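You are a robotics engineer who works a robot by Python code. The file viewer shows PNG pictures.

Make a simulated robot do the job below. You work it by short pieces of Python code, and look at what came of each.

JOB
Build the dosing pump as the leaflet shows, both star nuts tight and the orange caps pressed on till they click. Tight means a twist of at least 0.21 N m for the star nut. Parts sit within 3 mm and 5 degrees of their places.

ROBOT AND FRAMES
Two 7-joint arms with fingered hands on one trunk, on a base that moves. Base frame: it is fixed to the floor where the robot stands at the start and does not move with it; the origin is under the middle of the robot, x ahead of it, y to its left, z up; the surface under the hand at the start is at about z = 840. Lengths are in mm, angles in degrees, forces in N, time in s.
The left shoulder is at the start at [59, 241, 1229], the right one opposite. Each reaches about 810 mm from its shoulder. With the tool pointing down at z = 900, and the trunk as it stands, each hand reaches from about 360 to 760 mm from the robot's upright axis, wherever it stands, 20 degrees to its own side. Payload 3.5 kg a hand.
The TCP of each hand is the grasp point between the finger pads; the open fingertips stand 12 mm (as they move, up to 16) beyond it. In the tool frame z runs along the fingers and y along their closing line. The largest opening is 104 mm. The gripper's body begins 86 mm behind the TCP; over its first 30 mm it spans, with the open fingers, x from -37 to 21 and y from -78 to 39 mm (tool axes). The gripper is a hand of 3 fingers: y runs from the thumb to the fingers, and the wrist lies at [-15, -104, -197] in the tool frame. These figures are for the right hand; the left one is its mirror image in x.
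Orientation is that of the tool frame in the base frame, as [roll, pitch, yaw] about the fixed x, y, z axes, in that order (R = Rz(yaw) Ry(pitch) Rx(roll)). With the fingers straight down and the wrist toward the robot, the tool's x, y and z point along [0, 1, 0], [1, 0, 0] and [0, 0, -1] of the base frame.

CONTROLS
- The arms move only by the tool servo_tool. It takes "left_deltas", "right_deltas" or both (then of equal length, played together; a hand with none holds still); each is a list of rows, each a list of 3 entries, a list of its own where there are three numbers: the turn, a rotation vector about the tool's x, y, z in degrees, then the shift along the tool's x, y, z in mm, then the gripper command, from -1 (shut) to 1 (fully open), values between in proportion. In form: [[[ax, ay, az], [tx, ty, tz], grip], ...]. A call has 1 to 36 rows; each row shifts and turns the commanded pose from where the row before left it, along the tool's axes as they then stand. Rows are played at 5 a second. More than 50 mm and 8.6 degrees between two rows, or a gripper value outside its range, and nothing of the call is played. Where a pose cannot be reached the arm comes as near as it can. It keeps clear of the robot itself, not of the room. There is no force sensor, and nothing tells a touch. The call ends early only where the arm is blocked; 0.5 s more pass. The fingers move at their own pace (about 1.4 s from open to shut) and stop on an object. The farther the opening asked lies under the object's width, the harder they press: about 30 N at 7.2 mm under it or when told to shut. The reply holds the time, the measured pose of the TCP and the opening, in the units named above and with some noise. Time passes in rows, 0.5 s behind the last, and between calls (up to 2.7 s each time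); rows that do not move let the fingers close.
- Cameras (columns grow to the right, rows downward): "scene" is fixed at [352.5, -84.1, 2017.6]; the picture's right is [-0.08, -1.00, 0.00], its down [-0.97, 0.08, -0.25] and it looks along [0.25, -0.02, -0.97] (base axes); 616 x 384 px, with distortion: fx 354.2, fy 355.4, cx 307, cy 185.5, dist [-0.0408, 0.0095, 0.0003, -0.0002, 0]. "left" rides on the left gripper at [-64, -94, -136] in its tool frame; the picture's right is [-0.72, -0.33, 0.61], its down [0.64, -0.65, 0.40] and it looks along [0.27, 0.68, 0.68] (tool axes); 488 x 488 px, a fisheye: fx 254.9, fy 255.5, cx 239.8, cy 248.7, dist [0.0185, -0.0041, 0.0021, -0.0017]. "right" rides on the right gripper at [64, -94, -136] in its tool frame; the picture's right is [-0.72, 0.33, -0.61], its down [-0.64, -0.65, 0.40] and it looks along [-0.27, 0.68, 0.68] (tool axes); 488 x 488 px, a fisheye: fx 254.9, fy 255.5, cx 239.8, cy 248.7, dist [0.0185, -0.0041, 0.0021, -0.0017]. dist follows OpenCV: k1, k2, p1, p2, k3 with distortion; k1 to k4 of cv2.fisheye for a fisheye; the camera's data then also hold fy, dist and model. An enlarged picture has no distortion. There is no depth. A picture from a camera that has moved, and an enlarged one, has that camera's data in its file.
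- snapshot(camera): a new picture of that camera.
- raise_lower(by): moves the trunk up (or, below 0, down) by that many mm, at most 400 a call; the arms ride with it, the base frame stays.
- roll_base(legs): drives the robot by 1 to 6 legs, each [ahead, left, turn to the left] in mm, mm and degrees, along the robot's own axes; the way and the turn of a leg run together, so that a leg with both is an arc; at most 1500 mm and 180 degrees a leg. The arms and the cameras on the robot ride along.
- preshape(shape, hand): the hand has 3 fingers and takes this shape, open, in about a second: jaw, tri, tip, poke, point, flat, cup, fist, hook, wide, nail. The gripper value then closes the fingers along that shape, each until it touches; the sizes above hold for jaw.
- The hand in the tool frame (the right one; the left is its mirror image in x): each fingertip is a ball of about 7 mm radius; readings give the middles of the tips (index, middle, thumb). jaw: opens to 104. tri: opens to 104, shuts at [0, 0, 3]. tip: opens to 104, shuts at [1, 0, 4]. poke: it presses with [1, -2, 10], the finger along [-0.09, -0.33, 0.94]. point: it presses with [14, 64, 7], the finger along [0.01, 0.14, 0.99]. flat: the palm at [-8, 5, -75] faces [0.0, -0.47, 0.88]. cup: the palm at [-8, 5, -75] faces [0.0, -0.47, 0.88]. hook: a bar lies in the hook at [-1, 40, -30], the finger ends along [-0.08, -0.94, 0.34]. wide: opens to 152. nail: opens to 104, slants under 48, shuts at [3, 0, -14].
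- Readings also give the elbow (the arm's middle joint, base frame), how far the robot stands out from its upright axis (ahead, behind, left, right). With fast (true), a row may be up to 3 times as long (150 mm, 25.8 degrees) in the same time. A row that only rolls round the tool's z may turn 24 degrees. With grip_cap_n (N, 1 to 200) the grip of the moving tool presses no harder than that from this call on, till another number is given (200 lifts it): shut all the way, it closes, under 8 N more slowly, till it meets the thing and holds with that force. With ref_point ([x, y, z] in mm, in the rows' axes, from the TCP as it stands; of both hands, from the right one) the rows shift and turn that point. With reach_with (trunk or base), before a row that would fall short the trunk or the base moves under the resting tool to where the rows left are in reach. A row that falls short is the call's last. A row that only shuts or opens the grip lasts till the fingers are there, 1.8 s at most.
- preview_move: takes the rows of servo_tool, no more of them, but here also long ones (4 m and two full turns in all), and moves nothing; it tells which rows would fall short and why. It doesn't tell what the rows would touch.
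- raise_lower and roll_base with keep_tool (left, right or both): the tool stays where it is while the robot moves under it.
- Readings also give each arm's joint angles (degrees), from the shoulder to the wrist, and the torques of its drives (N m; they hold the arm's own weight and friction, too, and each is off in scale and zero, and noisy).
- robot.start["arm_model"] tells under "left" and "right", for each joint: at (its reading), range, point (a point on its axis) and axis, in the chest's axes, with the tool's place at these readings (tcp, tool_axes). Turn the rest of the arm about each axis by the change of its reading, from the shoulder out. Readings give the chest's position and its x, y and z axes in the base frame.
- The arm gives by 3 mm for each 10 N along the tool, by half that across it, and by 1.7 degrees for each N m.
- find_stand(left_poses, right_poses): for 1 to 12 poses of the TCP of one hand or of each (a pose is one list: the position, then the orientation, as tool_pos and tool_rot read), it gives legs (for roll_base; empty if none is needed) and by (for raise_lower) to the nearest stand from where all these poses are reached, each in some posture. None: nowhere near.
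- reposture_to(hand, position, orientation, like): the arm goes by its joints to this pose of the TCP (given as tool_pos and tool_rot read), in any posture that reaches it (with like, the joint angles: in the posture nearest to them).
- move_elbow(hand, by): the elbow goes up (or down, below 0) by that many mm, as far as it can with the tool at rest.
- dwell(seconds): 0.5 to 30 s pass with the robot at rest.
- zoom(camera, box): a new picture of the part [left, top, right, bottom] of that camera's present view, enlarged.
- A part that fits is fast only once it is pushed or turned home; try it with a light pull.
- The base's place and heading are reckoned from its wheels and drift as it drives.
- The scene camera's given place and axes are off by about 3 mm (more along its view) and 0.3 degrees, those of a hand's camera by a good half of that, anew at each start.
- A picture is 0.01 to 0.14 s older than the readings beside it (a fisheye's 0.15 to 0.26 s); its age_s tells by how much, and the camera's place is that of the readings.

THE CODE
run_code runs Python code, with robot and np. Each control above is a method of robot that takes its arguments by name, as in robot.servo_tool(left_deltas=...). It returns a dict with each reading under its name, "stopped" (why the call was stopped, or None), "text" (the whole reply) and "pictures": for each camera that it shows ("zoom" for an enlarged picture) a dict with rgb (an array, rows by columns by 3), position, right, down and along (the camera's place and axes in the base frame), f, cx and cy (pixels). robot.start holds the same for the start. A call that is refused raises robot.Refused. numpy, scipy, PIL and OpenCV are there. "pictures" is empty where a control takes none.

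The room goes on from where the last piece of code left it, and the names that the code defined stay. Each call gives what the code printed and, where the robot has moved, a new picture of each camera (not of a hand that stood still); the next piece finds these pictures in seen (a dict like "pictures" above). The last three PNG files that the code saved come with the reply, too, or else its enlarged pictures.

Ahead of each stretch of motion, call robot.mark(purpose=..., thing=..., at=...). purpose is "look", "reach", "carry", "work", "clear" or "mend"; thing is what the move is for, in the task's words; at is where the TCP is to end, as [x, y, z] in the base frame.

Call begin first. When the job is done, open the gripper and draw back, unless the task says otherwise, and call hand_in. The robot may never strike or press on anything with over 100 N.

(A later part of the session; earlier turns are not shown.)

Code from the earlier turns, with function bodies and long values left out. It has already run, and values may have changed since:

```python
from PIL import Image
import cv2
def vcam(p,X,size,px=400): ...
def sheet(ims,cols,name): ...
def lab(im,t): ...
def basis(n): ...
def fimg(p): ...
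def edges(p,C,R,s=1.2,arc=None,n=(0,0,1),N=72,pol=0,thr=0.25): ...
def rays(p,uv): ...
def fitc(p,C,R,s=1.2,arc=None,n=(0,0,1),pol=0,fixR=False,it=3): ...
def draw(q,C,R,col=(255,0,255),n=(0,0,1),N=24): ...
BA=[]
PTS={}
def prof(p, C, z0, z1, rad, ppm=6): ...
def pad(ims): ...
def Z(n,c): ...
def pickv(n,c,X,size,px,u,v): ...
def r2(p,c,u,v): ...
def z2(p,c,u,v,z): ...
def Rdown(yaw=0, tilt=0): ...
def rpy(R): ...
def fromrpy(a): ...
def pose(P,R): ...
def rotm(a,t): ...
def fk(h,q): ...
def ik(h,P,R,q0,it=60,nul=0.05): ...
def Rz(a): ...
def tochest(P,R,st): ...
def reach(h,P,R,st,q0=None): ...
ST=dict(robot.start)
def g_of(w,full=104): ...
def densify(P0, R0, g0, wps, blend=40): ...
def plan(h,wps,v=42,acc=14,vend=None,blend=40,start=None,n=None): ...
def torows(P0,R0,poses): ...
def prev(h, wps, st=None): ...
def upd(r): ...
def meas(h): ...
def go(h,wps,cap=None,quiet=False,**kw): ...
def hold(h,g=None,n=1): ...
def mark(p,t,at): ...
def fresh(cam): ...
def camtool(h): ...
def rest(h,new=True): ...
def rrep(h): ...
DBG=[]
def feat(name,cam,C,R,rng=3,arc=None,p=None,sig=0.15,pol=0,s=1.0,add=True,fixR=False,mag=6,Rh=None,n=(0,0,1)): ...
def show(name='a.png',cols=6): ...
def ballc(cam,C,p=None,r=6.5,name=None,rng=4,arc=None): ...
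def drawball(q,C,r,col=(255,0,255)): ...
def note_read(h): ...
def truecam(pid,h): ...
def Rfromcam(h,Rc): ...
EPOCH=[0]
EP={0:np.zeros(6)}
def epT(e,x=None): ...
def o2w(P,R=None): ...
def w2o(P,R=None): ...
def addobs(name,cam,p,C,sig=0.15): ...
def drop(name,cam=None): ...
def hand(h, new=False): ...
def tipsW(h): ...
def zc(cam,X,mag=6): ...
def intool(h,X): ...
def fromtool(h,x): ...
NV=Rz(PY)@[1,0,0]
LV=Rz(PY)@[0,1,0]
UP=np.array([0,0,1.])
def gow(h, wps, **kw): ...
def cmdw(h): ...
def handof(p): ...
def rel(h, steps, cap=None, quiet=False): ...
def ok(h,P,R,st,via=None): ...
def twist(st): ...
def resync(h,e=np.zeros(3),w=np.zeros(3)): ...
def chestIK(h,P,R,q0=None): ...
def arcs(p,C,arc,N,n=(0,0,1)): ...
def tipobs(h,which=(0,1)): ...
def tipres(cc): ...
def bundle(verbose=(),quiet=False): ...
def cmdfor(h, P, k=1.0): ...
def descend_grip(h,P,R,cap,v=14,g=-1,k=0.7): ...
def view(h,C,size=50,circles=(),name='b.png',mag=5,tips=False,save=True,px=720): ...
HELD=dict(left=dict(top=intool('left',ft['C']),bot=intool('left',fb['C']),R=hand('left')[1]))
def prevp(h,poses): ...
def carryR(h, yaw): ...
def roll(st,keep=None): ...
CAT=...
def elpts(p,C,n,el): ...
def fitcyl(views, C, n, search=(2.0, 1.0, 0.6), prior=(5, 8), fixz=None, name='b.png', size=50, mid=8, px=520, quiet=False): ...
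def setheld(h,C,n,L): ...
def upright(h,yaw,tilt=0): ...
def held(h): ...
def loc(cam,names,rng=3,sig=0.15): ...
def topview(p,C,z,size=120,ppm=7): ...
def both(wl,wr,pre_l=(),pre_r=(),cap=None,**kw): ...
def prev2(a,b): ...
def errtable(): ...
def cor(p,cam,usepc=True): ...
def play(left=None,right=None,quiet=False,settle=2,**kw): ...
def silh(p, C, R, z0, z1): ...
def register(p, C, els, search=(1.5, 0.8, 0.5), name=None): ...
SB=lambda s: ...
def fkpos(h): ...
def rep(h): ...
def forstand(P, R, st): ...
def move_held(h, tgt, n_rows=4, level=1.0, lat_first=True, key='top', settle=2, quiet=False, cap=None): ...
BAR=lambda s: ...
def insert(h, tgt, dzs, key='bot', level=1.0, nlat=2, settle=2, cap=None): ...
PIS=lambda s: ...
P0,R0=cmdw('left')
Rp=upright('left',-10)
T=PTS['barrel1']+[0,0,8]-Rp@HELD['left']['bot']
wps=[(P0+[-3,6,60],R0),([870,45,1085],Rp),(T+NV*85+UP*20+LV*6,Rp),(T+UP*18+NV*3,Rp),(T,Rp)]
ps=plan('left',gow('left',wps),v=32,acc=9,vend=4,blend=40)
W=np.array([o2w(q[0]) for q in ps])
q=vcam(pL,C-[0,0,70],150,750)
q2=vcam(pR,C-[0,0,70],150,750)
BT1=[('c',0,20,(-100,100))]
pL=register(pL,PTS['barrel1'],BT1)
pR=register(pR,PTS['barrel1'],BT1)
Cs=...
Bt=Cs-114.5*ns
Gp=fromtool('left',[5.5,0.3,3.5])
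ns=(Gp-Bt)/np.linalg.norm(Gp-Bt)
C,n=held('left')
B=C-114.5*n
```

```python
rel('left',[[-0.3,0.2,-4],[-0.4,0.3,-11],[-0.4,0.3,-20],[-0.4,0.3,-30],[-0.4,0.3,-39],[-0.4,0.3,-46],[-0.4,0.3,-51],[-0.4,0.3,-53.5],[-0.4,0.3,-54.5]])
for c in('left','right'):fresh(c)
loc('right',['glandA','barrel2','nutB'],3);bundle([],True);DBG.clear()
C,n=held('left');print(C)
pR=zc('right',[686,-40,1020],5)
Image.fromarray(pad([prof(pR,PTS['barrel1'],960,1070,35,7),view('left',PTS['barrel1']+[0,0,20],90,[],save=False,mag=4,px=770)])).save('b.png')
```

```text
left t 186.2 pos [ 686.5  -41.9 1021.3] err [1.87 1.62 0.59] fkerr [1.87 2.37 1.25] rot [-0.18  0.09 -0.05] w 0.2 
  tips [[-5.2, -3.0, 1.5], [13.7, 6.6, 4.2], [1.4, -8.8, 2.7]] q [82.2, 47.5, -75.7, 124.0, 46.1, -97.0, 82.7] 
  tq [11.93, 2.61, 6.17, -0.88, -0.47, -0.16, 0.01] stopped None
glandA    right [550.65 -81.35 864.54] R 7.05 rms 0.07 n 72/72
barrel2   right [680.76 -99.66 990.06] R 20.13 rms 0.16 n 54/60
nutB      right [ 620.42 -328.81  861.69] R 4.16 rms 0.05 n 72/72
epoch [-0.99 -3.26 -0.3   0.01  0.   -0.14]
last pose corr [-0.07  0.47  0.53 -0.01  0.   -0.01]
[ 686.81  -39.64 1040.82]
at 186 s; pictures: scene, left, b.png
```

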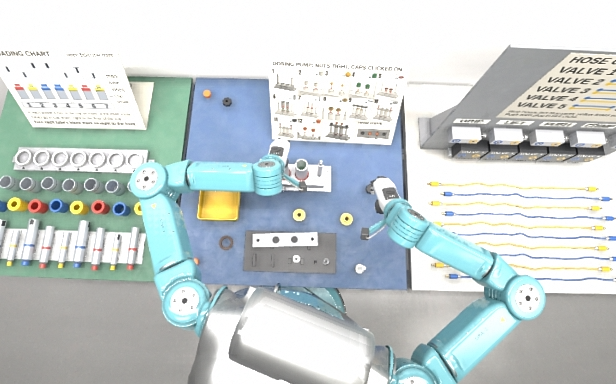

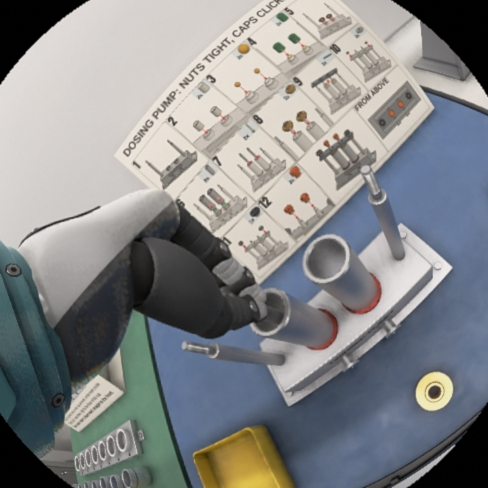

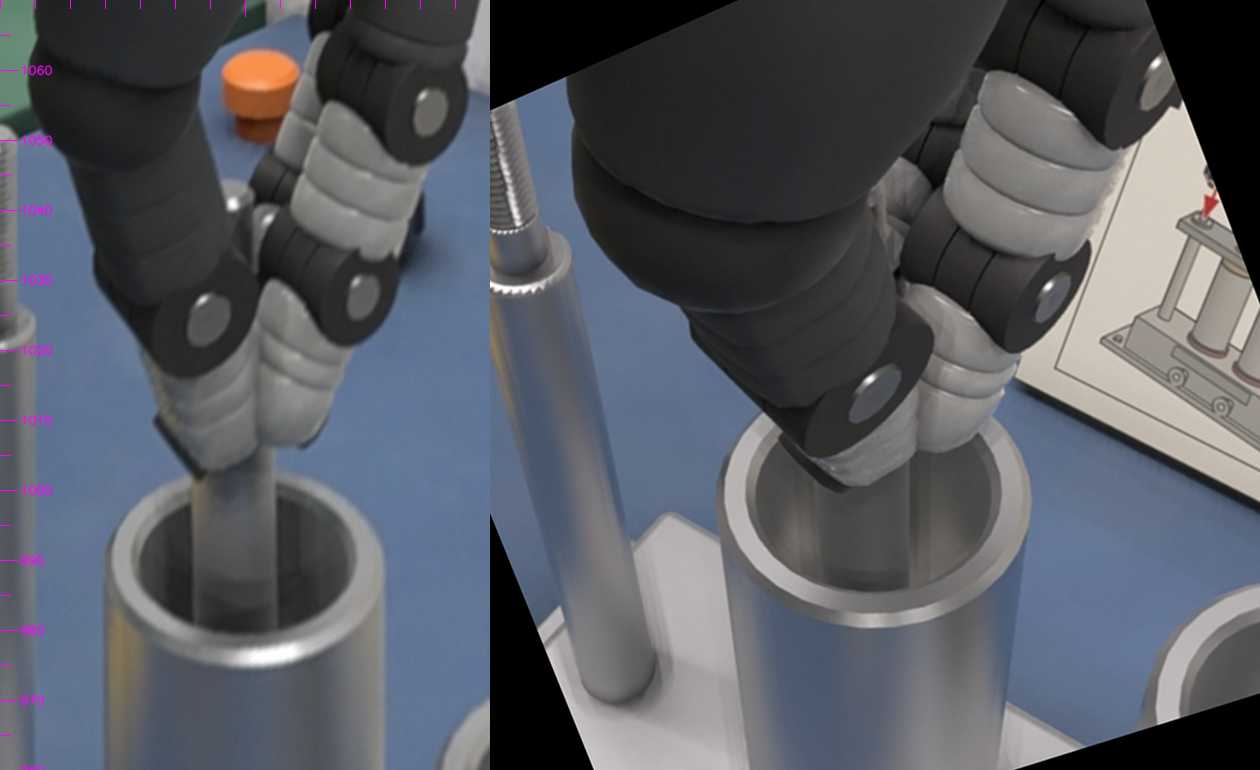

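```python
import inspect
for c in ['scene','left','right']:
    p=fresh(c);Image.fromarray(p['rgb']).resize((p['rgb'].shape[1]*2,p['rgb'].shape[0]*2),Image.LANCZOS).save(c+'.png')
rep('left');rep('right');print(ST['robot x, y, heading'],EP[EPOCH[0]],hand('left'))
print({k:np.round(v,1).tolist() for k,v in PTS.items()})
print(CAT)
```

```text
left t 186.2 pos [ 686.5  -41.9 1021.3] err [1.87 1.62 0.59] fkerr [1.87 2.37 1.25] rot [-0.18  0.09 -0.05] w 0.2 
  tips [[-5.2, -3.0, 1.5], [13.7, 6.6, 4.2], [1.4, -8.8, 2.7]] q [82.2, 47.5, -75.7, 124.0, 46.1, -97.0, 82.7] 
  tq [11.93, 2.61, 6.17, -0.88, -0.47, -0.16, 0.01] stopped None
right t 186.2 pos [ 541.2 -293.7 1070.4] err [ 1.08 -0.32 -1.2 ] fkerr [ 1.58 -1.09 -1.45] rot [-0.3  -0.21  0.  ] w 29.0 
  tips [[6.2, 22.0, 3.1], [-11.0, 21.9, 4.2], [-0.4, -22.3, 3.6]] q [93.3, 40.5, -78.4, 124.7, -118.5, 80.5, -119.6] 
  tq [11.42, -0.78, 6.08, -0.11, -0.65, -0.32, 0.14] stopped None
[164.4, -37.1, -23.6] [-0.99 -3.26 -0.3   0.01  0.   -0.14] (array([ 685.44,  -45.24, 1021.05]), array([[ 0.18,  0.98,  0.02],
       [ 0.98, -0.18,  0.03],
       [ 0.03,  0.02, -1.  ]]))
{'barrelA': [915.5, 168.8, 934.3], 'bridgeL': [479.0, 57.1, 865.2], 'bridgeR': [467.6, -118.7, 865.7], 'cageA': [879.7, 63.8, 864.5], 'cageB': [801.9, 149.6, 864.2], 'capB': [424.5, 264.6, 860.6], 'glandA': [550.5, -82.2, 864.5], 'glandB': [524.6, -236.9, 856.5], 'nutA': [982.1, 147.4, 861.1], 'nutB': [620.1, -329.1, 861.7], 'ring1': [416.7, 73.5, 858.4], 'ring2': [410.2, 13.9, 858.4], 'sock1': [685.8, -41.1, 903.4], 'sock2': [679.2, -100.7, 903.6], 'wash1': [409.6, -62.9, 849.4], 'pistAtop': [950.2, 26.5, 954.6], 'stud1top': [692.5, 16.6, 1030.3], 'stud2top': [673.2, -158.3, 1030.2], 'ball1': [409.0, -128.1, 852.1], 'ball2': [444.3, -164.0, 852.2], 'pistBtop':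 [362.5, -261.8, 955.4], 'seatB': [404.1, -341.4, 861.8], 'seatA': [1014.4, 10.2, 861.2], 'seat2': [679.0, -100.3, 911.4], 'barrelB': [549.0, -390.4, 934.0], 'cup1': [395.5, -122.3, 852.4], 'seat1': [685.4, -41.3, 911.4], 'bridgeR0': [462.7, -118.4, 865.6], 'bridgeL0': [479.2, 56.8, 865.2], 'cage2': [680.3, -100.5, 927.4], 'cage1': [686.3, -40.3, 927.5], 'barrel2': [680.0, -100.6, 990.1], 'barrel1': [686.6, -40.2, 990.1]}
{'cageA': (3.8, None), 'cageB': (3.8, None), 'nutA': (4.1, None), 'nutB': (4.1, None), 'sock1': (11.15, None), 'glandA': (6.95, None), 'glandB': (20.1, (-100, 100)), 'pistBtop': (2.75, None), 'pistAtop': (2.75, None), 'barrelA': (19.7, None), 'bridgeR': (5.2, None), 'bridgeL': (5.2, None), 'stud1top': (3.0, None), 'stud2top': (3.0, None), 'seat2': (9.85, None), 'seat1': (9.85, None), 'barrelB': (19.7, None), 'wash1': (10.7, None), 'capB': (13.1, None), 'capA': (13.1, None), 'cage2': (3.85, None), 'cage1': (3.85, None), 'barrel2': (19.9, None), 'barrel1': (19.9, None)}
at 186 s; pictures: scene.png, left.png, right.png
```

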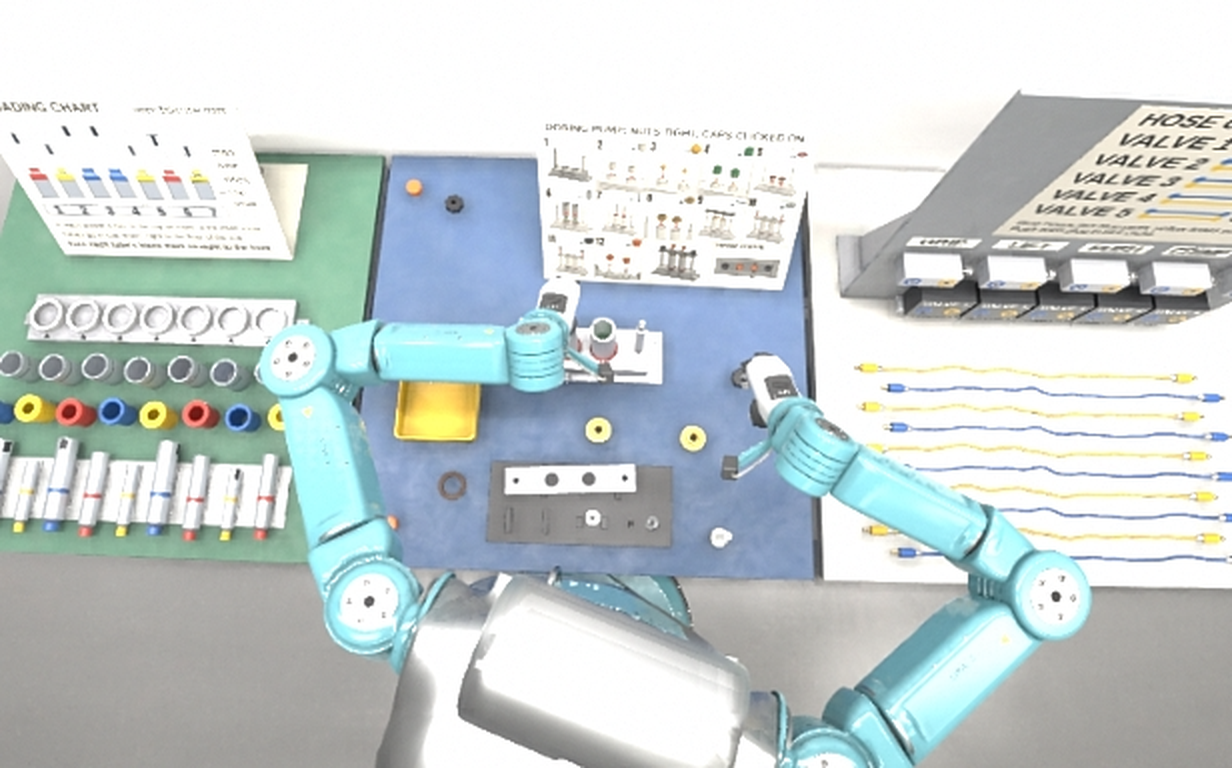

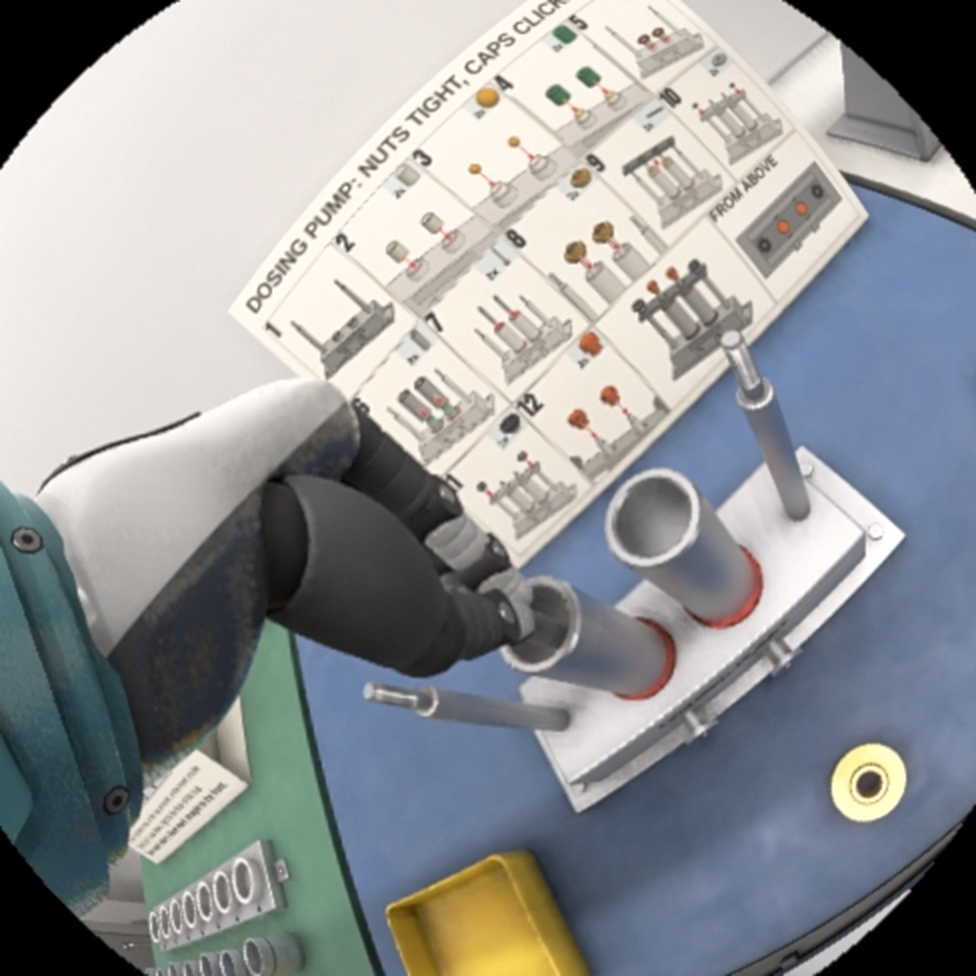

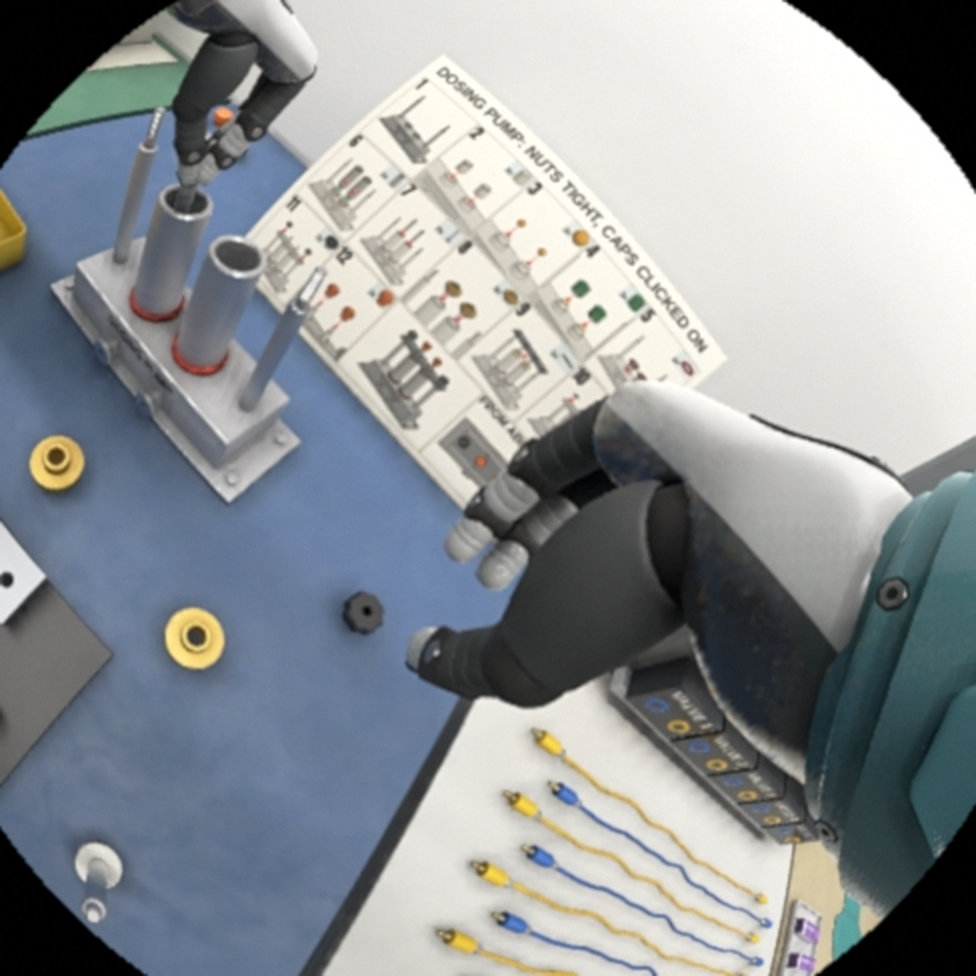

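```python
ims=[]
for box in [(225,120,295,190),(270,85,340,155),(305,60,375,130),(345,25,415,95),(215,195,295,275),(270,160,350,240),(305,120,385,200),(355,75,425,145)]:
    p=robot.zoom(camera='left',box=list(box))['pictures']['zoom'];ims.append(cv2.resize(p['rgb'],(480,480),interpolation=cv2.INTER_AREA))
sheet(ims[:4],2,'a.png');sheet(ims[4:],2,'b.png')
```

```text
at 186 s; pictures: a.png, b.png
```

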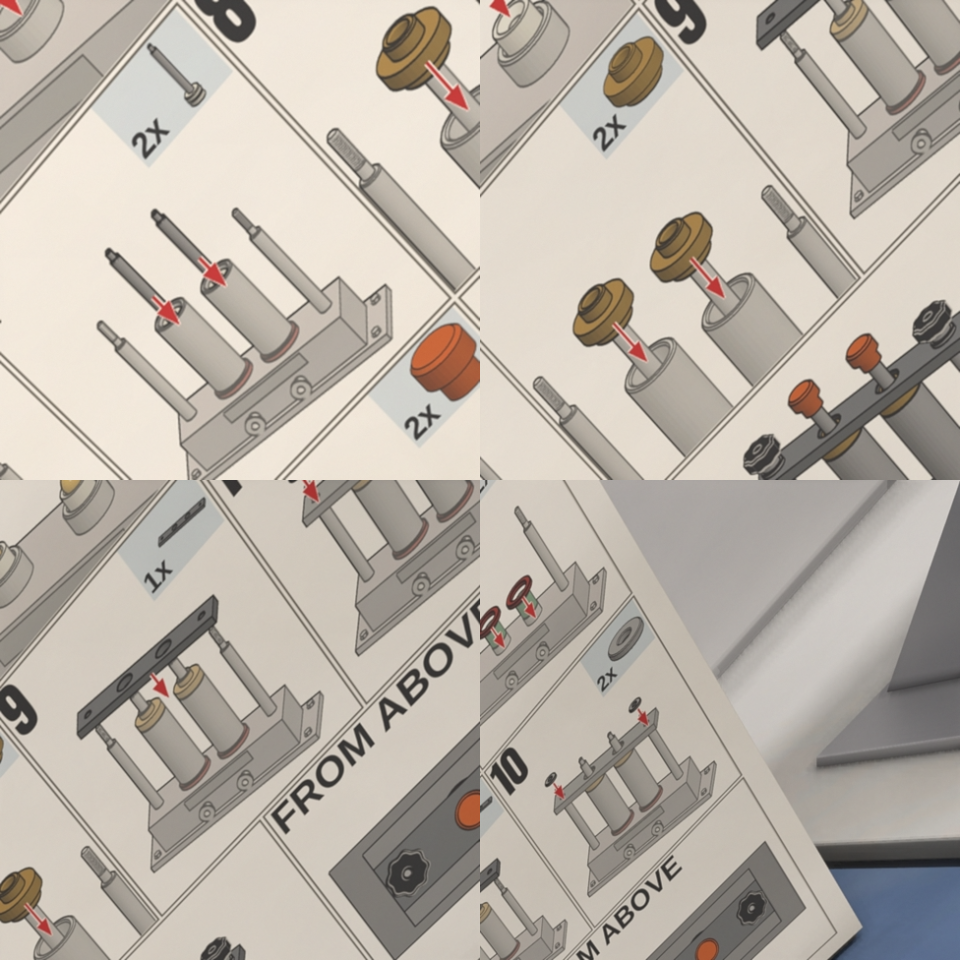

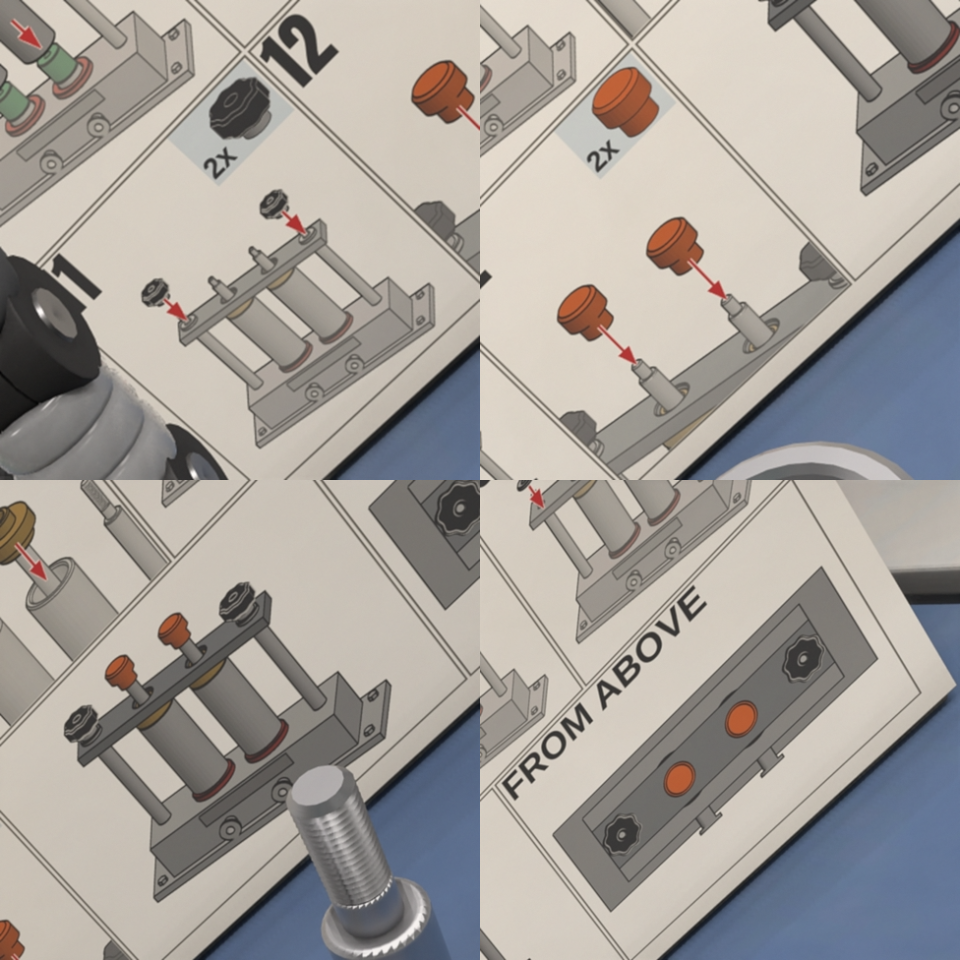

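```python
import time
t0=time.time()
def okq(h,P,yaw,st,up=60,tilt=0):
    P=np.array(P,float);R=Rdown(yaw,tilt);t=prev(h,[(P+[0,0,up],R),(P,R)],st)['text'].split('\n')[0]
    return 'ok' if t.startswith('every') else 'X'+t[t.find('('):][:38]
for st in [(30,-28,-4),(30,-28,-14),(45,0,-10),(15,-45,-6)]:
    print(st)
    print(' pistB',[(y,okq('right',(362.5,-262,930),y,st,150)) for y in (-20,0,20,40,60)])
    print(' ins2',[(y,okq('right',(680,-100.5,1018),y,st,80)) for y in (0,20,40,60)])
    print(' glandB',[(y,okq('right',(524.5,-237,853),y,st)) for y in (0,20,40)])
    print(' wash2',[(y,okq('right',(393,-155,853),y,st)) for y in (-20,0,20,40,60)])
    print(' wash1R',[(y,okq('right',(409.6,-63,848),y,st)) for y in (0,20,40,60)])
    print(' wash1L',[(y,okq('left',(409.6,-63,848),y,st)) for y in (0,-20,-40,-60,-90)])
    print(' bridgeL',okq('left',(473,-31,861),-3.7,st),okq('left',(683,-70.7,1005),-6.3,st),'R',okq('right',(473,-31,861),-3.7,st),okq('right',(683,-70.7,1005),-6.3,st))
    print(' glandA',[(y,okq('left',(550,-82,853),y,st),okq('left',(686,-40,997),y,st,70)) for y in (0,-20,-40)])
print(time.time()-t0)
```

```text
(30, -28, -4)
 pistB [(-20, 'X(row 1: joint 4 at its end (1 is at th'), (0, 'X(row 1: joint 4 at its end (1 is at th'), (20, 'X(row 1: joint 4 at its end (1 is at th'), (40, 'ok'), (60, 'X(row 1: joint 7 at its end (1 is at th')]
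 ins2 [(0, 'ok'), (20, 'ok'), (40, 'X(row 1: joint 7 at its end (1 is at th'), (60, 'X(row 1: joint 7 at its end (1 is at th')]
 glandB [(0, 'ok'), (20, 'ok'), (40, 'ok')]
 wash2 [(-20, 'ok'), (0, 'ok'), (20, 'ok'), (40, 'ok'), (60, 'ok')]
 wash1R [(0, 'ok'), (20, 'ok'), (40, 'ok'), (60, 'ok')]
 wash1L [(0, 'ok'), (-20, 'ok'), (-40, 'ok'), (-60, 'ok'), (-90, 'ok')]
 bridgeL ok ok R ok ok
 glandA [(0, 'ok', 'ok'), (-20, 'ok', 'ok'), (-40, 'ok', 'ok')]
(30, -28, -14)
 pistB [(-20, 'ok'), (0, 'X(row 2: joint 4 at its end (1 is at th'), (20, 'ok'), (40, 'ok'), (60, 'X(row 1: joint 7 at its end (1 is at th')]
 ins2 [(0, 'ok'), (20, 'ok'), (40, 'X(row 1: joint 7 at its end (1 is at th'), (60, 'X(row 1: joint 7 at its end (1 is at th')]
 glandB [(0, 'ok'), (20, 'ok'), (40, 'ok')]
 wash2 [(-20, 'ok'), (0, 'ok'), (20, 'ok'), (40, 'ok'), (60, 'ok')]
 wash1R [(0, 'ok'), (20, 'ok'), (40, 'ok'), (60, 'ok')]
 wash1L [(0, 'ok'), (-20, 'ok'), (-40, 'ok'), (-60, 'ok'), (-90, 'ok')]
 bridgeL ok ok R ok X(row 1: joint 2 at its end (1 is at th
 glandA [(0, 'ok', 'ok'), (-20, 'ok', 'ok'), (-40, 'ok', 'ok')]
(45, 0, -10)
 pistB [(-20, 'X(row 1: joint 4 at its end (1 is at th'), (0, 'X(row 1: joint 4 at its end (1 is at th'), (20, 'X(row 1: joint 4 at its end (1 is at th'), (40, 'ok'), (60, 'X(row 1: joint 7 at its end (1 is at th')]
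 ins2 [(0, 'ok'), (20, 'ok'), (40, 'X(row 1: joint 7 at its end (1 is at th'), (60, 'X(row 1: joint 7 at its end (1 is at th')]
 glandB [(0, 'ok'), (20, 'ok'), (40, 'ok')]
 wash2 [(-20, 'ok'), (0, 'ok'), (20, 'ok'), (40, 'ok'), (60, 'ok')]
 wash1R [(0, 'ok'), (20, 'ok'), (40, 'ok'), (60, 'ok')]
 wash1L [(0, 'ok'), (-20, 'ok'), (-40, 'ok'), (-60, 'ok'), (-90, 'ok')]
 bridgeL ok ok R ok ok
 glandA [(0, 'ok', 'ok'), (-20, 'ok', 'ok'), (-40, 'ok', 'ok')]
(15, -45, -6)
 pistB [(-20, 'X(row 1: joint 4 at its end (1 is at th'), (0, 'X(row 1: joint 4 at its end (1 is at th'), (20, 'X(row 1: joint 4 at its end (1 is at th'), (40, 'ok'), (60, 'X(row 1: joint 7 at its end (1 is at th')]
 ins2 [(0, 'ok'), (20, 'ok'), (40, 'X(row 1: joint 7 at its end (1 is at th'), (60, 'X(row 1: joint 7 at its end (1 is at th')]
 glandB [(0, 'ok'), (20, 'ok'), (40, 'ok')]
 wash2 [(-20, 'ok'), (0, 'ok'), (20, 'ok'), (40, 'ok'), (60, 'ok')]
 wash1R [(0, 'ok'), (20, 'ok'), (40, 'ok'), (60, 'ok')]
 wash1L [(0, 'ok'), (-20, 'ok'), (-40, 'ok'), (-60, 'ok'), (-90, 'ok')]
 bridgeL ok ok R ok ok
 glandA [(0, 'ok', 'ok'), (-20, 'ok', 'ok'), (-40, 'ok', 'ok')]
31.307944536209106
at 186 s; pictures: scene
```

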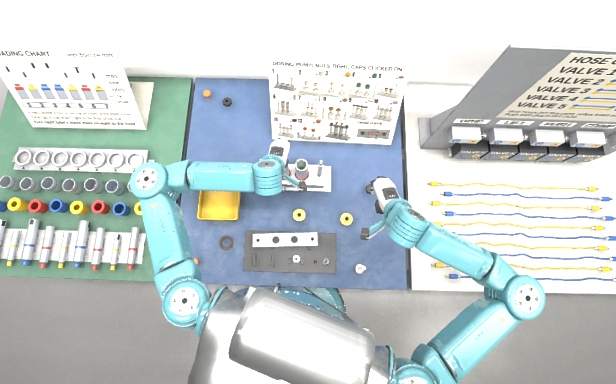

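```python
N2=(12,-25,-6)
st=N2
print(' pistB',[(y,okq('right',(362.5,-262,930),y,st,80)) for y in (10,20,30,40)])
print(' ins2',[(y,okq('right',(680,-100.5,1018),y,st,85)) for y in (0,10,20,30)])
print(' bridgeL',okq('left',(473,-31,861),-3.7,st),okq('left',(683,-70.7,1005),-6.3,st),'R',okq('right',(473,-31,861),-3.7,st),okq('right',(683,-70.7,1005),-6.3,st))
print(' glandA',[(y,okq('left',(550,-82,853),y,st),okq('left',(686,-40,997),y,st,70)) for y in (0,-20,-40)])
Pp,Rp=forstand((362.5,-262,1000),Rdown(30),N2);print(Pp)
PL,RL=cmdw('left')
g=g_of(32)
pre=hold('left',g,1)
a,b=both([(PL+[0,0,56],RL,g),(PL+[-15,5,66],Rdown(-20),g_of(44))],[(Pp,Rp,g_of(30))],pre_l=pre,v=30,blend=8)
print(len(a),prev2(a,b))
for x in a:print(np.round(o2w(x[0]),1),round(x[2],2))
```

```text
pistB [(10, 'X(row 1: joint 4 at its end (1 is at th'), (20, 'X(row 1: joint 4 at its end (1 is at th'), (30, 'ok'), (40, 'ok')]
 ins2 [(0, 'ok'), (10, 'ok'), (20, 'ok'), (30, 'X(row 1: joint 7 at its end (1 is at th')]
 bridgeL ok ok R ok ok
 glandA [(0, 'ok', 'ok'), (-20, 'ok', 'ok'), (-40, 'ok', 'ok')]
[ 425.04 -371.81 1000.  ]
8 every row is in reach
left 
[ 683.7  -47.  1020.4] -0.38
[ 683.7  -47.  1030.7] -0.38
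[ 683.7  -47.  1050.2] -0.38
[ 683.3  -46.9 1073.6] -0.38
[ 678.1  -45.2 1080.1] -0.3
[ 673.5  -43.6 1083.2] -0.23
[ 670.3  -42.6 1085.3] -0.18
[ 668.7  -42.  1086.4] -0.15
at 186 s; pictures: scene
```

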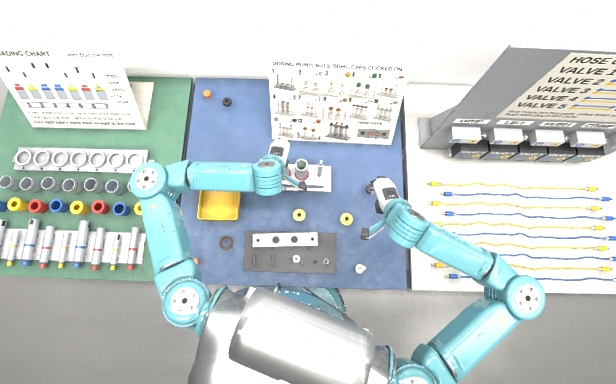

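```python
mark('clear','piston in the left barrel',PL+[-15,5,66])
a,b=both([(PL+[0,0,56],RL,g),(PL+[-15,5,66],Rdown(-20),g_of(56))],[(Pp,Rp,g_of(30))],pre_l=hold('left',g,1),pre_r=hold('right',None,1),v=30,blend=8)
play(left=a,right=b,settle=1)
fresh('left');fresh('right')
ims=[view('left',(686,-40,1020),110,save=False,px=520),view('right',(686,-40,1020),110,save=False,px=520)];sheet(ims,2,'a.png')
```

```text
left t 189.5 pos [ 670.3  -37.1 1087.8] err [0.68 1.44 1.09] fkerr [2.17 1.57 0.65] rot [0.23 0.03 0.06] w 54.9 
  tips [[-5.5, 34.7, 4.3], [11.0, 35.3, 4.4], [0.4, -36.2, 3.2]] q [89.1, 51.3, -69.0, 127.0, 59.3, -95.7, 72.4] 
  tq [11.44, 1.79, 6.08, -1.73, -0.4, 0.06, 0.04] stopped None
right t 189.5 pos [ 428.2 -367.4 1001.5] err [1.37 1.57 1.14] fkerr [2.88 1.78 0.5 ] rot [-0.19 -0.45  0.  ] w 29.0 
  tips [[6.2, 22.0, 3.1], [-11.0, 21.9, 4.2], [-0.4, -22.3, 3.6]] q [81.0, 73.6, -80.8, 141.9, -119.3, 59.1, -141.8] 
  tq [7.03, 0.53, 4.92, 0.4, -0.44, -0.4, 0.15] stopped None
at 190 s; pictures: scene, right, left, a.png
```

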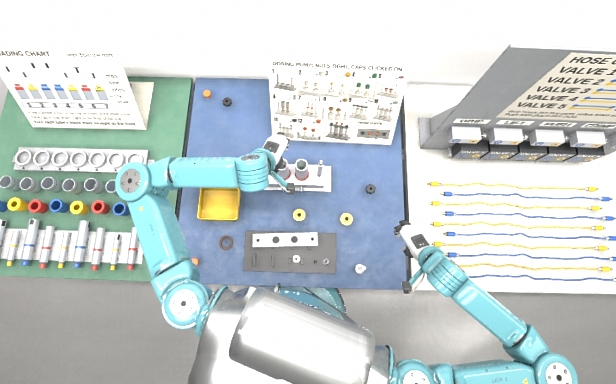

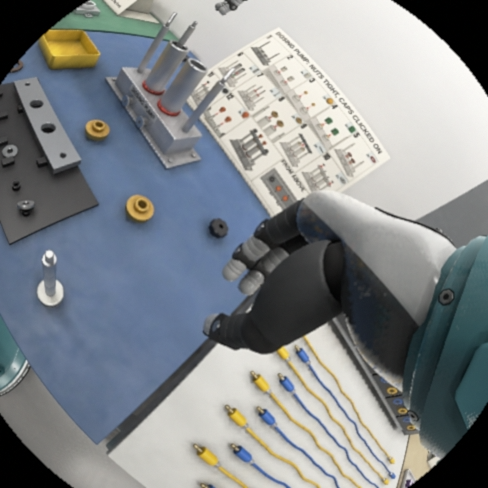

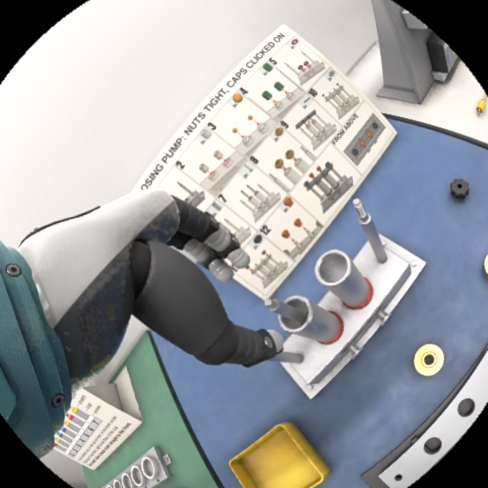

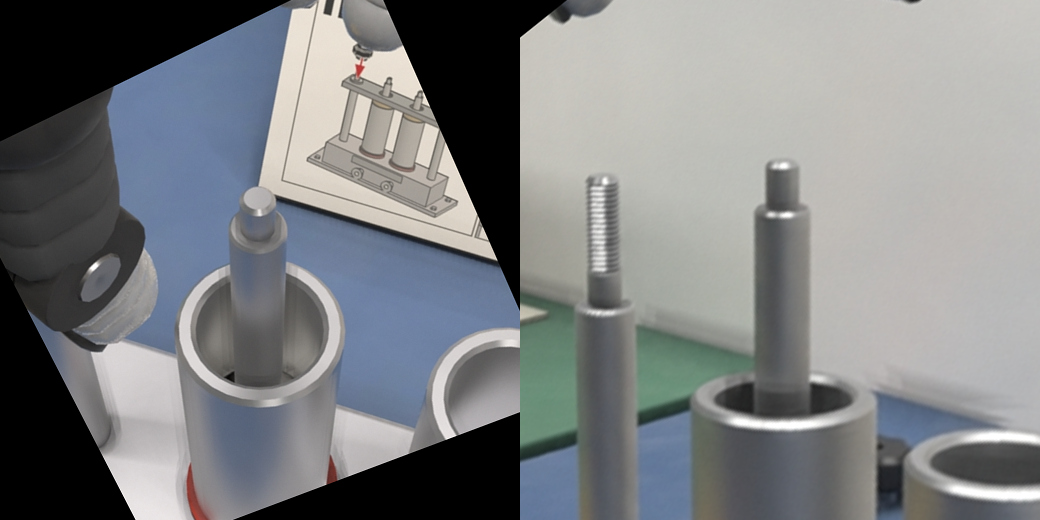

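```python
DBG.clear()
PTS['rod1']=np.array([686.5,-40.3,1042.5]);CAT['rod1']=(2.75,None)
fresh('left');loc('left',['barrel1','barrel2','rod1','stud2top','glandA','nutB'],rng=3)
fresh('right');loc('right',['pistBtop','glandB','glandA','nutB','bridgeR','wash1'],rng=4)
bundle(['barrel1','barrel2','rod1','stud2top','glandA','glandB','pistBtop','nutB','bridgeR','wash1'],True);show()
```

```text
barrel1   left  [685.42 -40.18 990.13] R 19.62 rms 0.15 n 42/55
barrel2   left  [ 679.55 -100.11  990.07] R 19.67 rms 0.15 n 37/56
   dropped
rod1      left  [ 685.72  -39.68 1042.5 ] R 2.80 rms 0.11 n 63/68
stud2top  left  [ 673.62 -158.37 1030.23] R 3.01 rms 0.04 n 69/72
glandA    left  [550.61 -82.36 864.54] R 7.05 rms 0.06 n 72/72
nutB      left  [ 621.01 -328.91  861.7 ] R 4.09 rms 0.10 n 71/72
pistBtop  right [ 361.76 -263.47  955.37] R 2.73 rms 0.02 n 72/72
glandB    right [ 523.34 -238.33  856.51] R 19.95 rms 0.05 n 40/40
glandA    right [549.27 -83.78 864.54] R 6.98 rms 0.10 n 67/67
nutB      right [ 618.32 -329.97  861.7 ] R 4.08 rms 0.06 n 72/72
bridgeR   right [ 466.59 -120.28  865.66] R 5.12 rms 0.11 n 49/62
wash1 not in view
epoch [-0.9  -3.07 -0.25 -0.02  0.01 -0.18]
barrel1 [686.32 -40.18 989.99] [0.8  0.63 1.01] [0.43 0.12 0.67]
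barrel2 [ 680.02 -100.61  990.07] [0.75 0.58 0.84] [0.09 0.32 0.02 0.01 0.3  0.07]
bridgeR [ 467.62 -118.67  865.61] [0.66 0.58 0.77] [0.02 0.03 0.03 0.03 0.07 0.02]
glandA [550.5  -82.17 864.49] [0.66 0.56 0.76] [0.01 0.03 0.04 0.04 0.06 0.06]
glandB [ 524.63 -236.94  856.41] [0.69 0.58 0.77] [0.04 0.01 0.02 0.03 0.03 0.09]
nutB [ 620.19 -329.12  861.59] [0.72 0.6  0.79] [0.04 0.02 0.04 0.03 0.13 0.09]
pistBtop [ 362.55 -261.87  955.2 ] [0.69 0.6  0.81] [0.07 0.12 0.14 0.06 0.1  0.05]
stud2top [ 673.31 -158.32 1030.27] [0.79 0.62 0.95] [0.24 0.06 0.23 0.14]
wash1 [409.68 -62.93 849.34] [0.66 0.59 0.78] [0.06 0.05 0.02 0.02 0.05 0.03]
last pose corr [ 0.18 -1.24 -0.31 -0.    0.03 -0.02]
at 190 s; pictures: a.png
```

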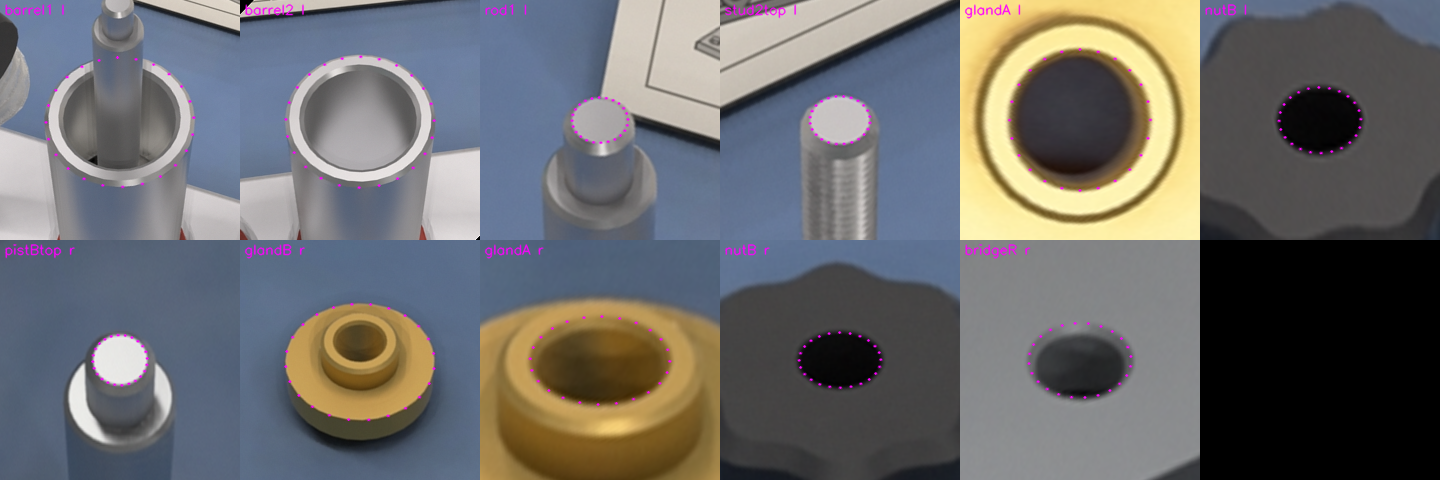

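```python
mark('reach','second piston',(362.5,-262,1000))
roll(N2);upd(robot.dwell(seconds=0.5))
DBG.clear()
fresh('left');fresh('right')
loc('left',['glandA','glandB','bridgeR','wash1','rod1','barrel2','stud2top','stud1top'],rng=7)
loc('right',['glandA','glandB','bridgeR','wash1','pistBtop','nutB'],rng=7)
show()
```

```text
leg [-150.6  -25.7   17.8] -> [  8.2 -18.1  -6.1] None 191.2
glandA    left  [550.12 -87.33 864.49] R 7.06 rms 0.06 n 72/72
glandB not in view
bridgeR not in view
wash1 not in view
rod1      left  [ 683.02  -45.22 1042.5 ] R 2.13 rms 0.17 n 53/64
barrel2   left  [ 679.57 -107.04  990.07] R 20.10 rms 0.17 n 56/69
stud2top  left  [ 665.4  -160.39 1030.27] R 2.88 rms 0.19 n 47/62
stud1top  left  [ 685.94   11.51 1030.22] R 2.61 rms 0.18 n 49/66
glandA    right [550.93 -86.   864.49] R 7.06 rms 0.11 n 67/67
glandB    right [ 515.15 -241.32  856.41] R 19.12 rms 0.12 n 23/29
bridgeR   right [ 467.53 -121.87  865.61] R 5.22 rms 0.11 n 56/64
wash1     right [409.92 -65.63 849.34] R 11.03 rms 0.06 n 66/72
pistBtop  right [ 361.42 -264.54  955.2 ] R 2.73 rms 0.02 n 72/72
nutB      right [ 626.53 -335.49  861.59] R 4.42 rms 0.21 n 51/69
at 192 s; pictures: scene, right, left, a.png
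```

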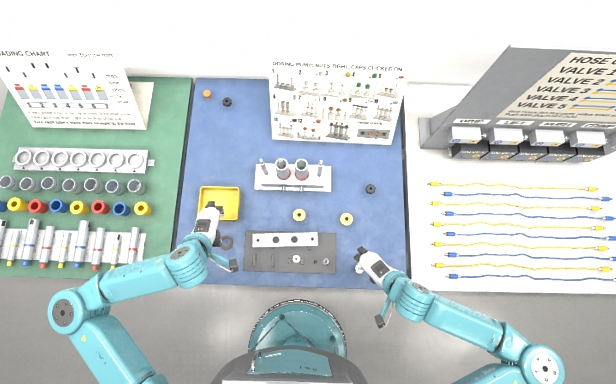

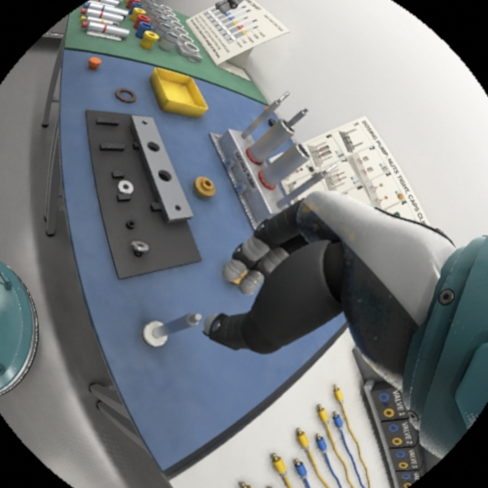

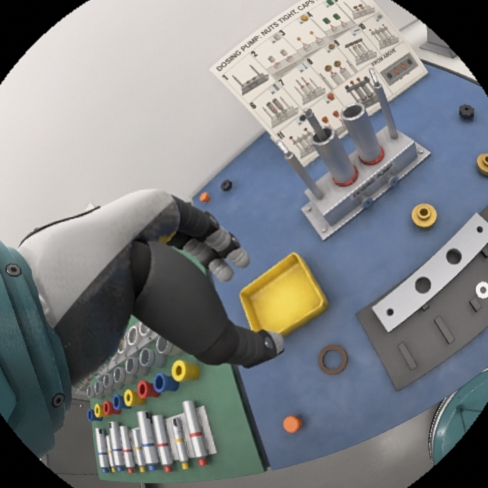

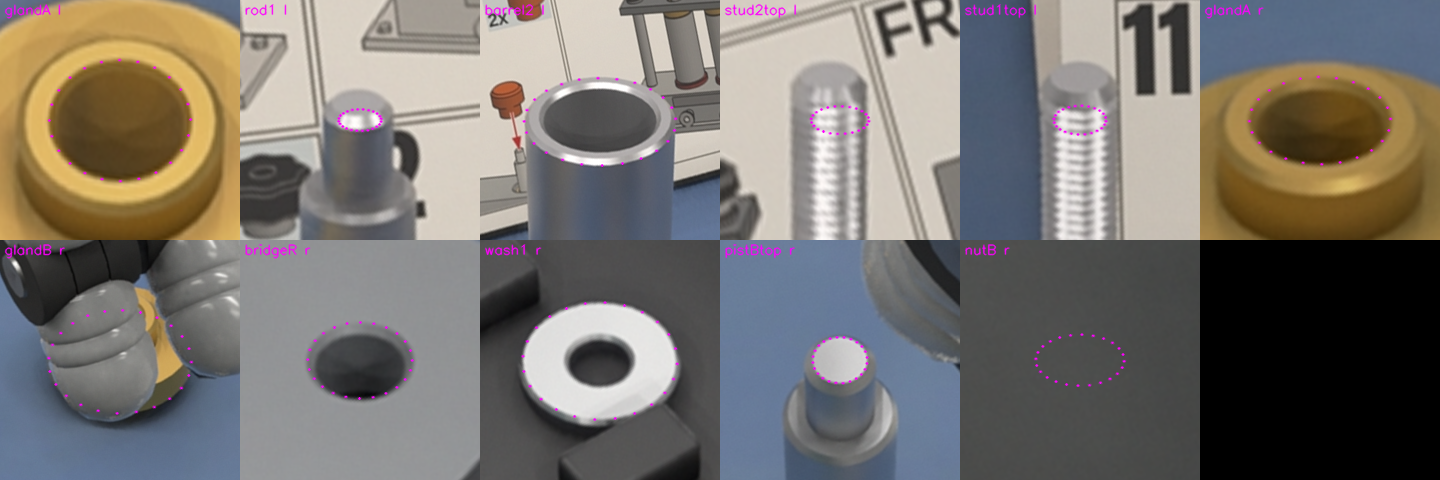

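```python
for n in ['rod1','stud2top','stud1top']:drop(n,'left')
for n in ['glandB','nutB']:drop(n,'right')
print([(b['name'],b['cam']) for b in BA[-8:]])
bundle(['glandA','pistBtop','wash1','bridgeR','barrel2'],True)
DBG.clear()
loc('left',['rod1','stud2top','stud1top'],rng=1.5)
f=feat('bridgeL','left',PTS['bridgeL'],5.2,4,add=False)
show()
print(hand('right'),cmdw('right')[0],hand('left')[0],cmdw('left')[0],intool('right',PTS['pistBtop']))
```

```text
[('nutB', 'right'), ('bridgeR', 'right'), ('glandA', 'left'), ('barrel2', 'left'), ('glandA', 'right'), ('bridgeR', 'right'), ('wash1', 'right'), ('pistBtop', 'right')]
epoch [-0.91  1.93 -0.15  0.   -0.01  0.28]
barrel2 [ 679.91 -100.66  990.21] [0.73 0.57 0.81] [0.38 0.02 0.02 0.27 0.07 0.11]
bridgeR [ 467.58 -118.64  865.67] [0.66 0.57 0.76] [0.04 0.03 0.03 0.07 0.03 0.04]
glandA [550.48 -82.17 864.55] [0.66 0.56 0.75] [0.04 0.04 0.06 0.06 0.01 0.02]
pistBtop [ 362.53 -261.85  955.31] [0.69 0.6  0.8 ] [0.11 0.14 0.06 0.1  0.06 0.03]
wash1 [409.66 -62.92 849.39] [0.66 0.58 0.77] [0.05 0.02 0.02 0.05 0.03 0.01]
last pose corr [-0.22  0.57  0.19 -0.01  0.    0.  ]
rod1      left  [ 686.22  -40.14 1042.5 ] R 2.69 rms 0.16 n 55/68
stud2top  left  [ 673.9  -159.29 1030.31] R 3.23 rms 0.19 n 49/68
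stud1top  left  [ 693.3    16.25 1030.27] R 2.98 rms 0.11 n 52/61
bridgeL   left  [477.48  57.18 865.22] R 5.31 rms 0.05 n 71/72
(array([ 363.51, -258.46, 1000.47]), array([[-0.5 ,  0.86,  0.01],
       [ 0.86,  0.5 , -0.  ],
       [-0.01,  0.01, -1.  ]])) [ 362.97 -259.63 1000.09] [ 493.89  130.2  1087.98] [ 493.59  127.94 1087.35] [-2.2  -2.84 45.16]
at 192 s; pictures: a.png
```

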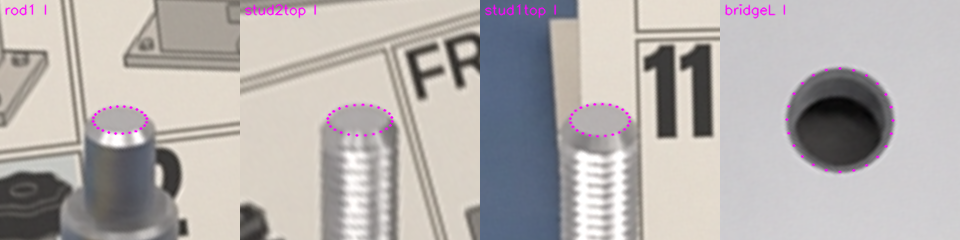

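```python
for n in ['stud2top']:drop(n,'left')
bundle(['rod1','stud1top'],True)
Rr=Rdown(30);Pg=np.array([*PTS['pistBtop'][:2],934.0])-Rr@np.array([-1.8,-0.3,0])
Pc=cmdfor('right',Pg,0.7)
Rl=Rdown(-20);Pl=np.array([*PTS['glandA'][:2],884.0])-Rl@np.array([2,-1,0])
a,b=both([(Pl+[-8,25,70],Rl),(Pl,Rl)],[(Pc+[0,0,40],Rr),(Pc,Rr)],v=40,blend=30)
print(len(a),prev2(a,b))
mark('reach','second piston and first gland',Pg)
play(left=a,right=b,settle=3)
DBG.clear();fresh('left');fresh('right')
loc('left',['glandA','glandB','bridgeR'],rng=3);loc('right',['glandA','bridgeR','wash1'],rng=3)
bundle(['glandA'],True);show()
print(intool('right',PTS['pistBtop']),intool('left',PTS['glandA']))
```

```text
epoch [-0.93  1.98 -0.17 -0.   -0.01  0.29]
rod1 [ 685.57  -39.76 1042.83] [0.86 0.58 0.91] [0.01 0.01]
stud1top [ 692.45   16.54 1030.54] [0.81 0.58 0.91] [0.07 0.07 0.32 0.13]
last pose corr [-0.22  0.23  0.34 -0.01 -0.   -0.01]
11 every row is in reach
left 
left t 194.6 pos [551.4 -86.1 881.7] err [-0.07  0.02 -2.47] fkerr [ 1.    0.93 -1.23] rot [ 0.42  0.27 -0.01] w 55.6 
  tips [[-5.5, 34.7, 4.3], [11.0, 35.3, 4.4], [0.4, -36.2, 3.2]] q [73.3, 13.8, -86.6, 85.1, 35.1, -68.0, 64.7] 
  tq [14.11, 0.73, 6.37, 0.77, -0.32, 0.15, 0.01] stopped None
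right t 194.6 pos [ 362.9 -260.3  935.5] err [1.53 1.43 1.6 ] fkerr [2.96 1.08 1.75] rot [-0.12 -0.41  0.19] w 29.0 
  tips [[6.2, 22.0, 3.1], [-11.0, 21.9, 4.2], [-0.4, -22.3, 3.6]] q [71.0, 72.1, -85.9, 138.4, -134.1, 52.2, -139.0] 
  tq [7.3, 1.87, 5.07, 1.85, -0.41, -0.45, 0.13] stopped None
glandA    left  [550.43 -82.2  864.55] R 7.12 rms 0.03 n 72/72
glandB    left  [ 524.76 -236.62  856.46] R 19.94 rms 0.04 n 40/40
bridgeR   left  [ 467.68 -118.68  865.67] R 5.33 rms 0.01 n 72/72
glandA    right [551.57 -81.59 864.55] R 7.09 rms 0.10 n 63/63
bridgeR   right [ 468.26 -118.15  865.67] R 5.28 rms 0.10 n 44/53
wash1     right [410.22 -61.93 849.39] R 11.02 rms 0.10 n 65/70
epoch [-0.94  1.96 -0.22 -0.01 -0.01  0.29]
glandA [550.49 -82.16 864.54] [0.65 0.55 0.75] [0.06 0.06 0.02 0.03 0.01 0.07]
last pose corr [-0.32  0.3   0.59  0.01 -0.   -0.03]
[ -2.05  -1.27 -20.86] [ 1.75 -0.47 17.51]
at 195 s; pictures: scene, right, left, a.png
```

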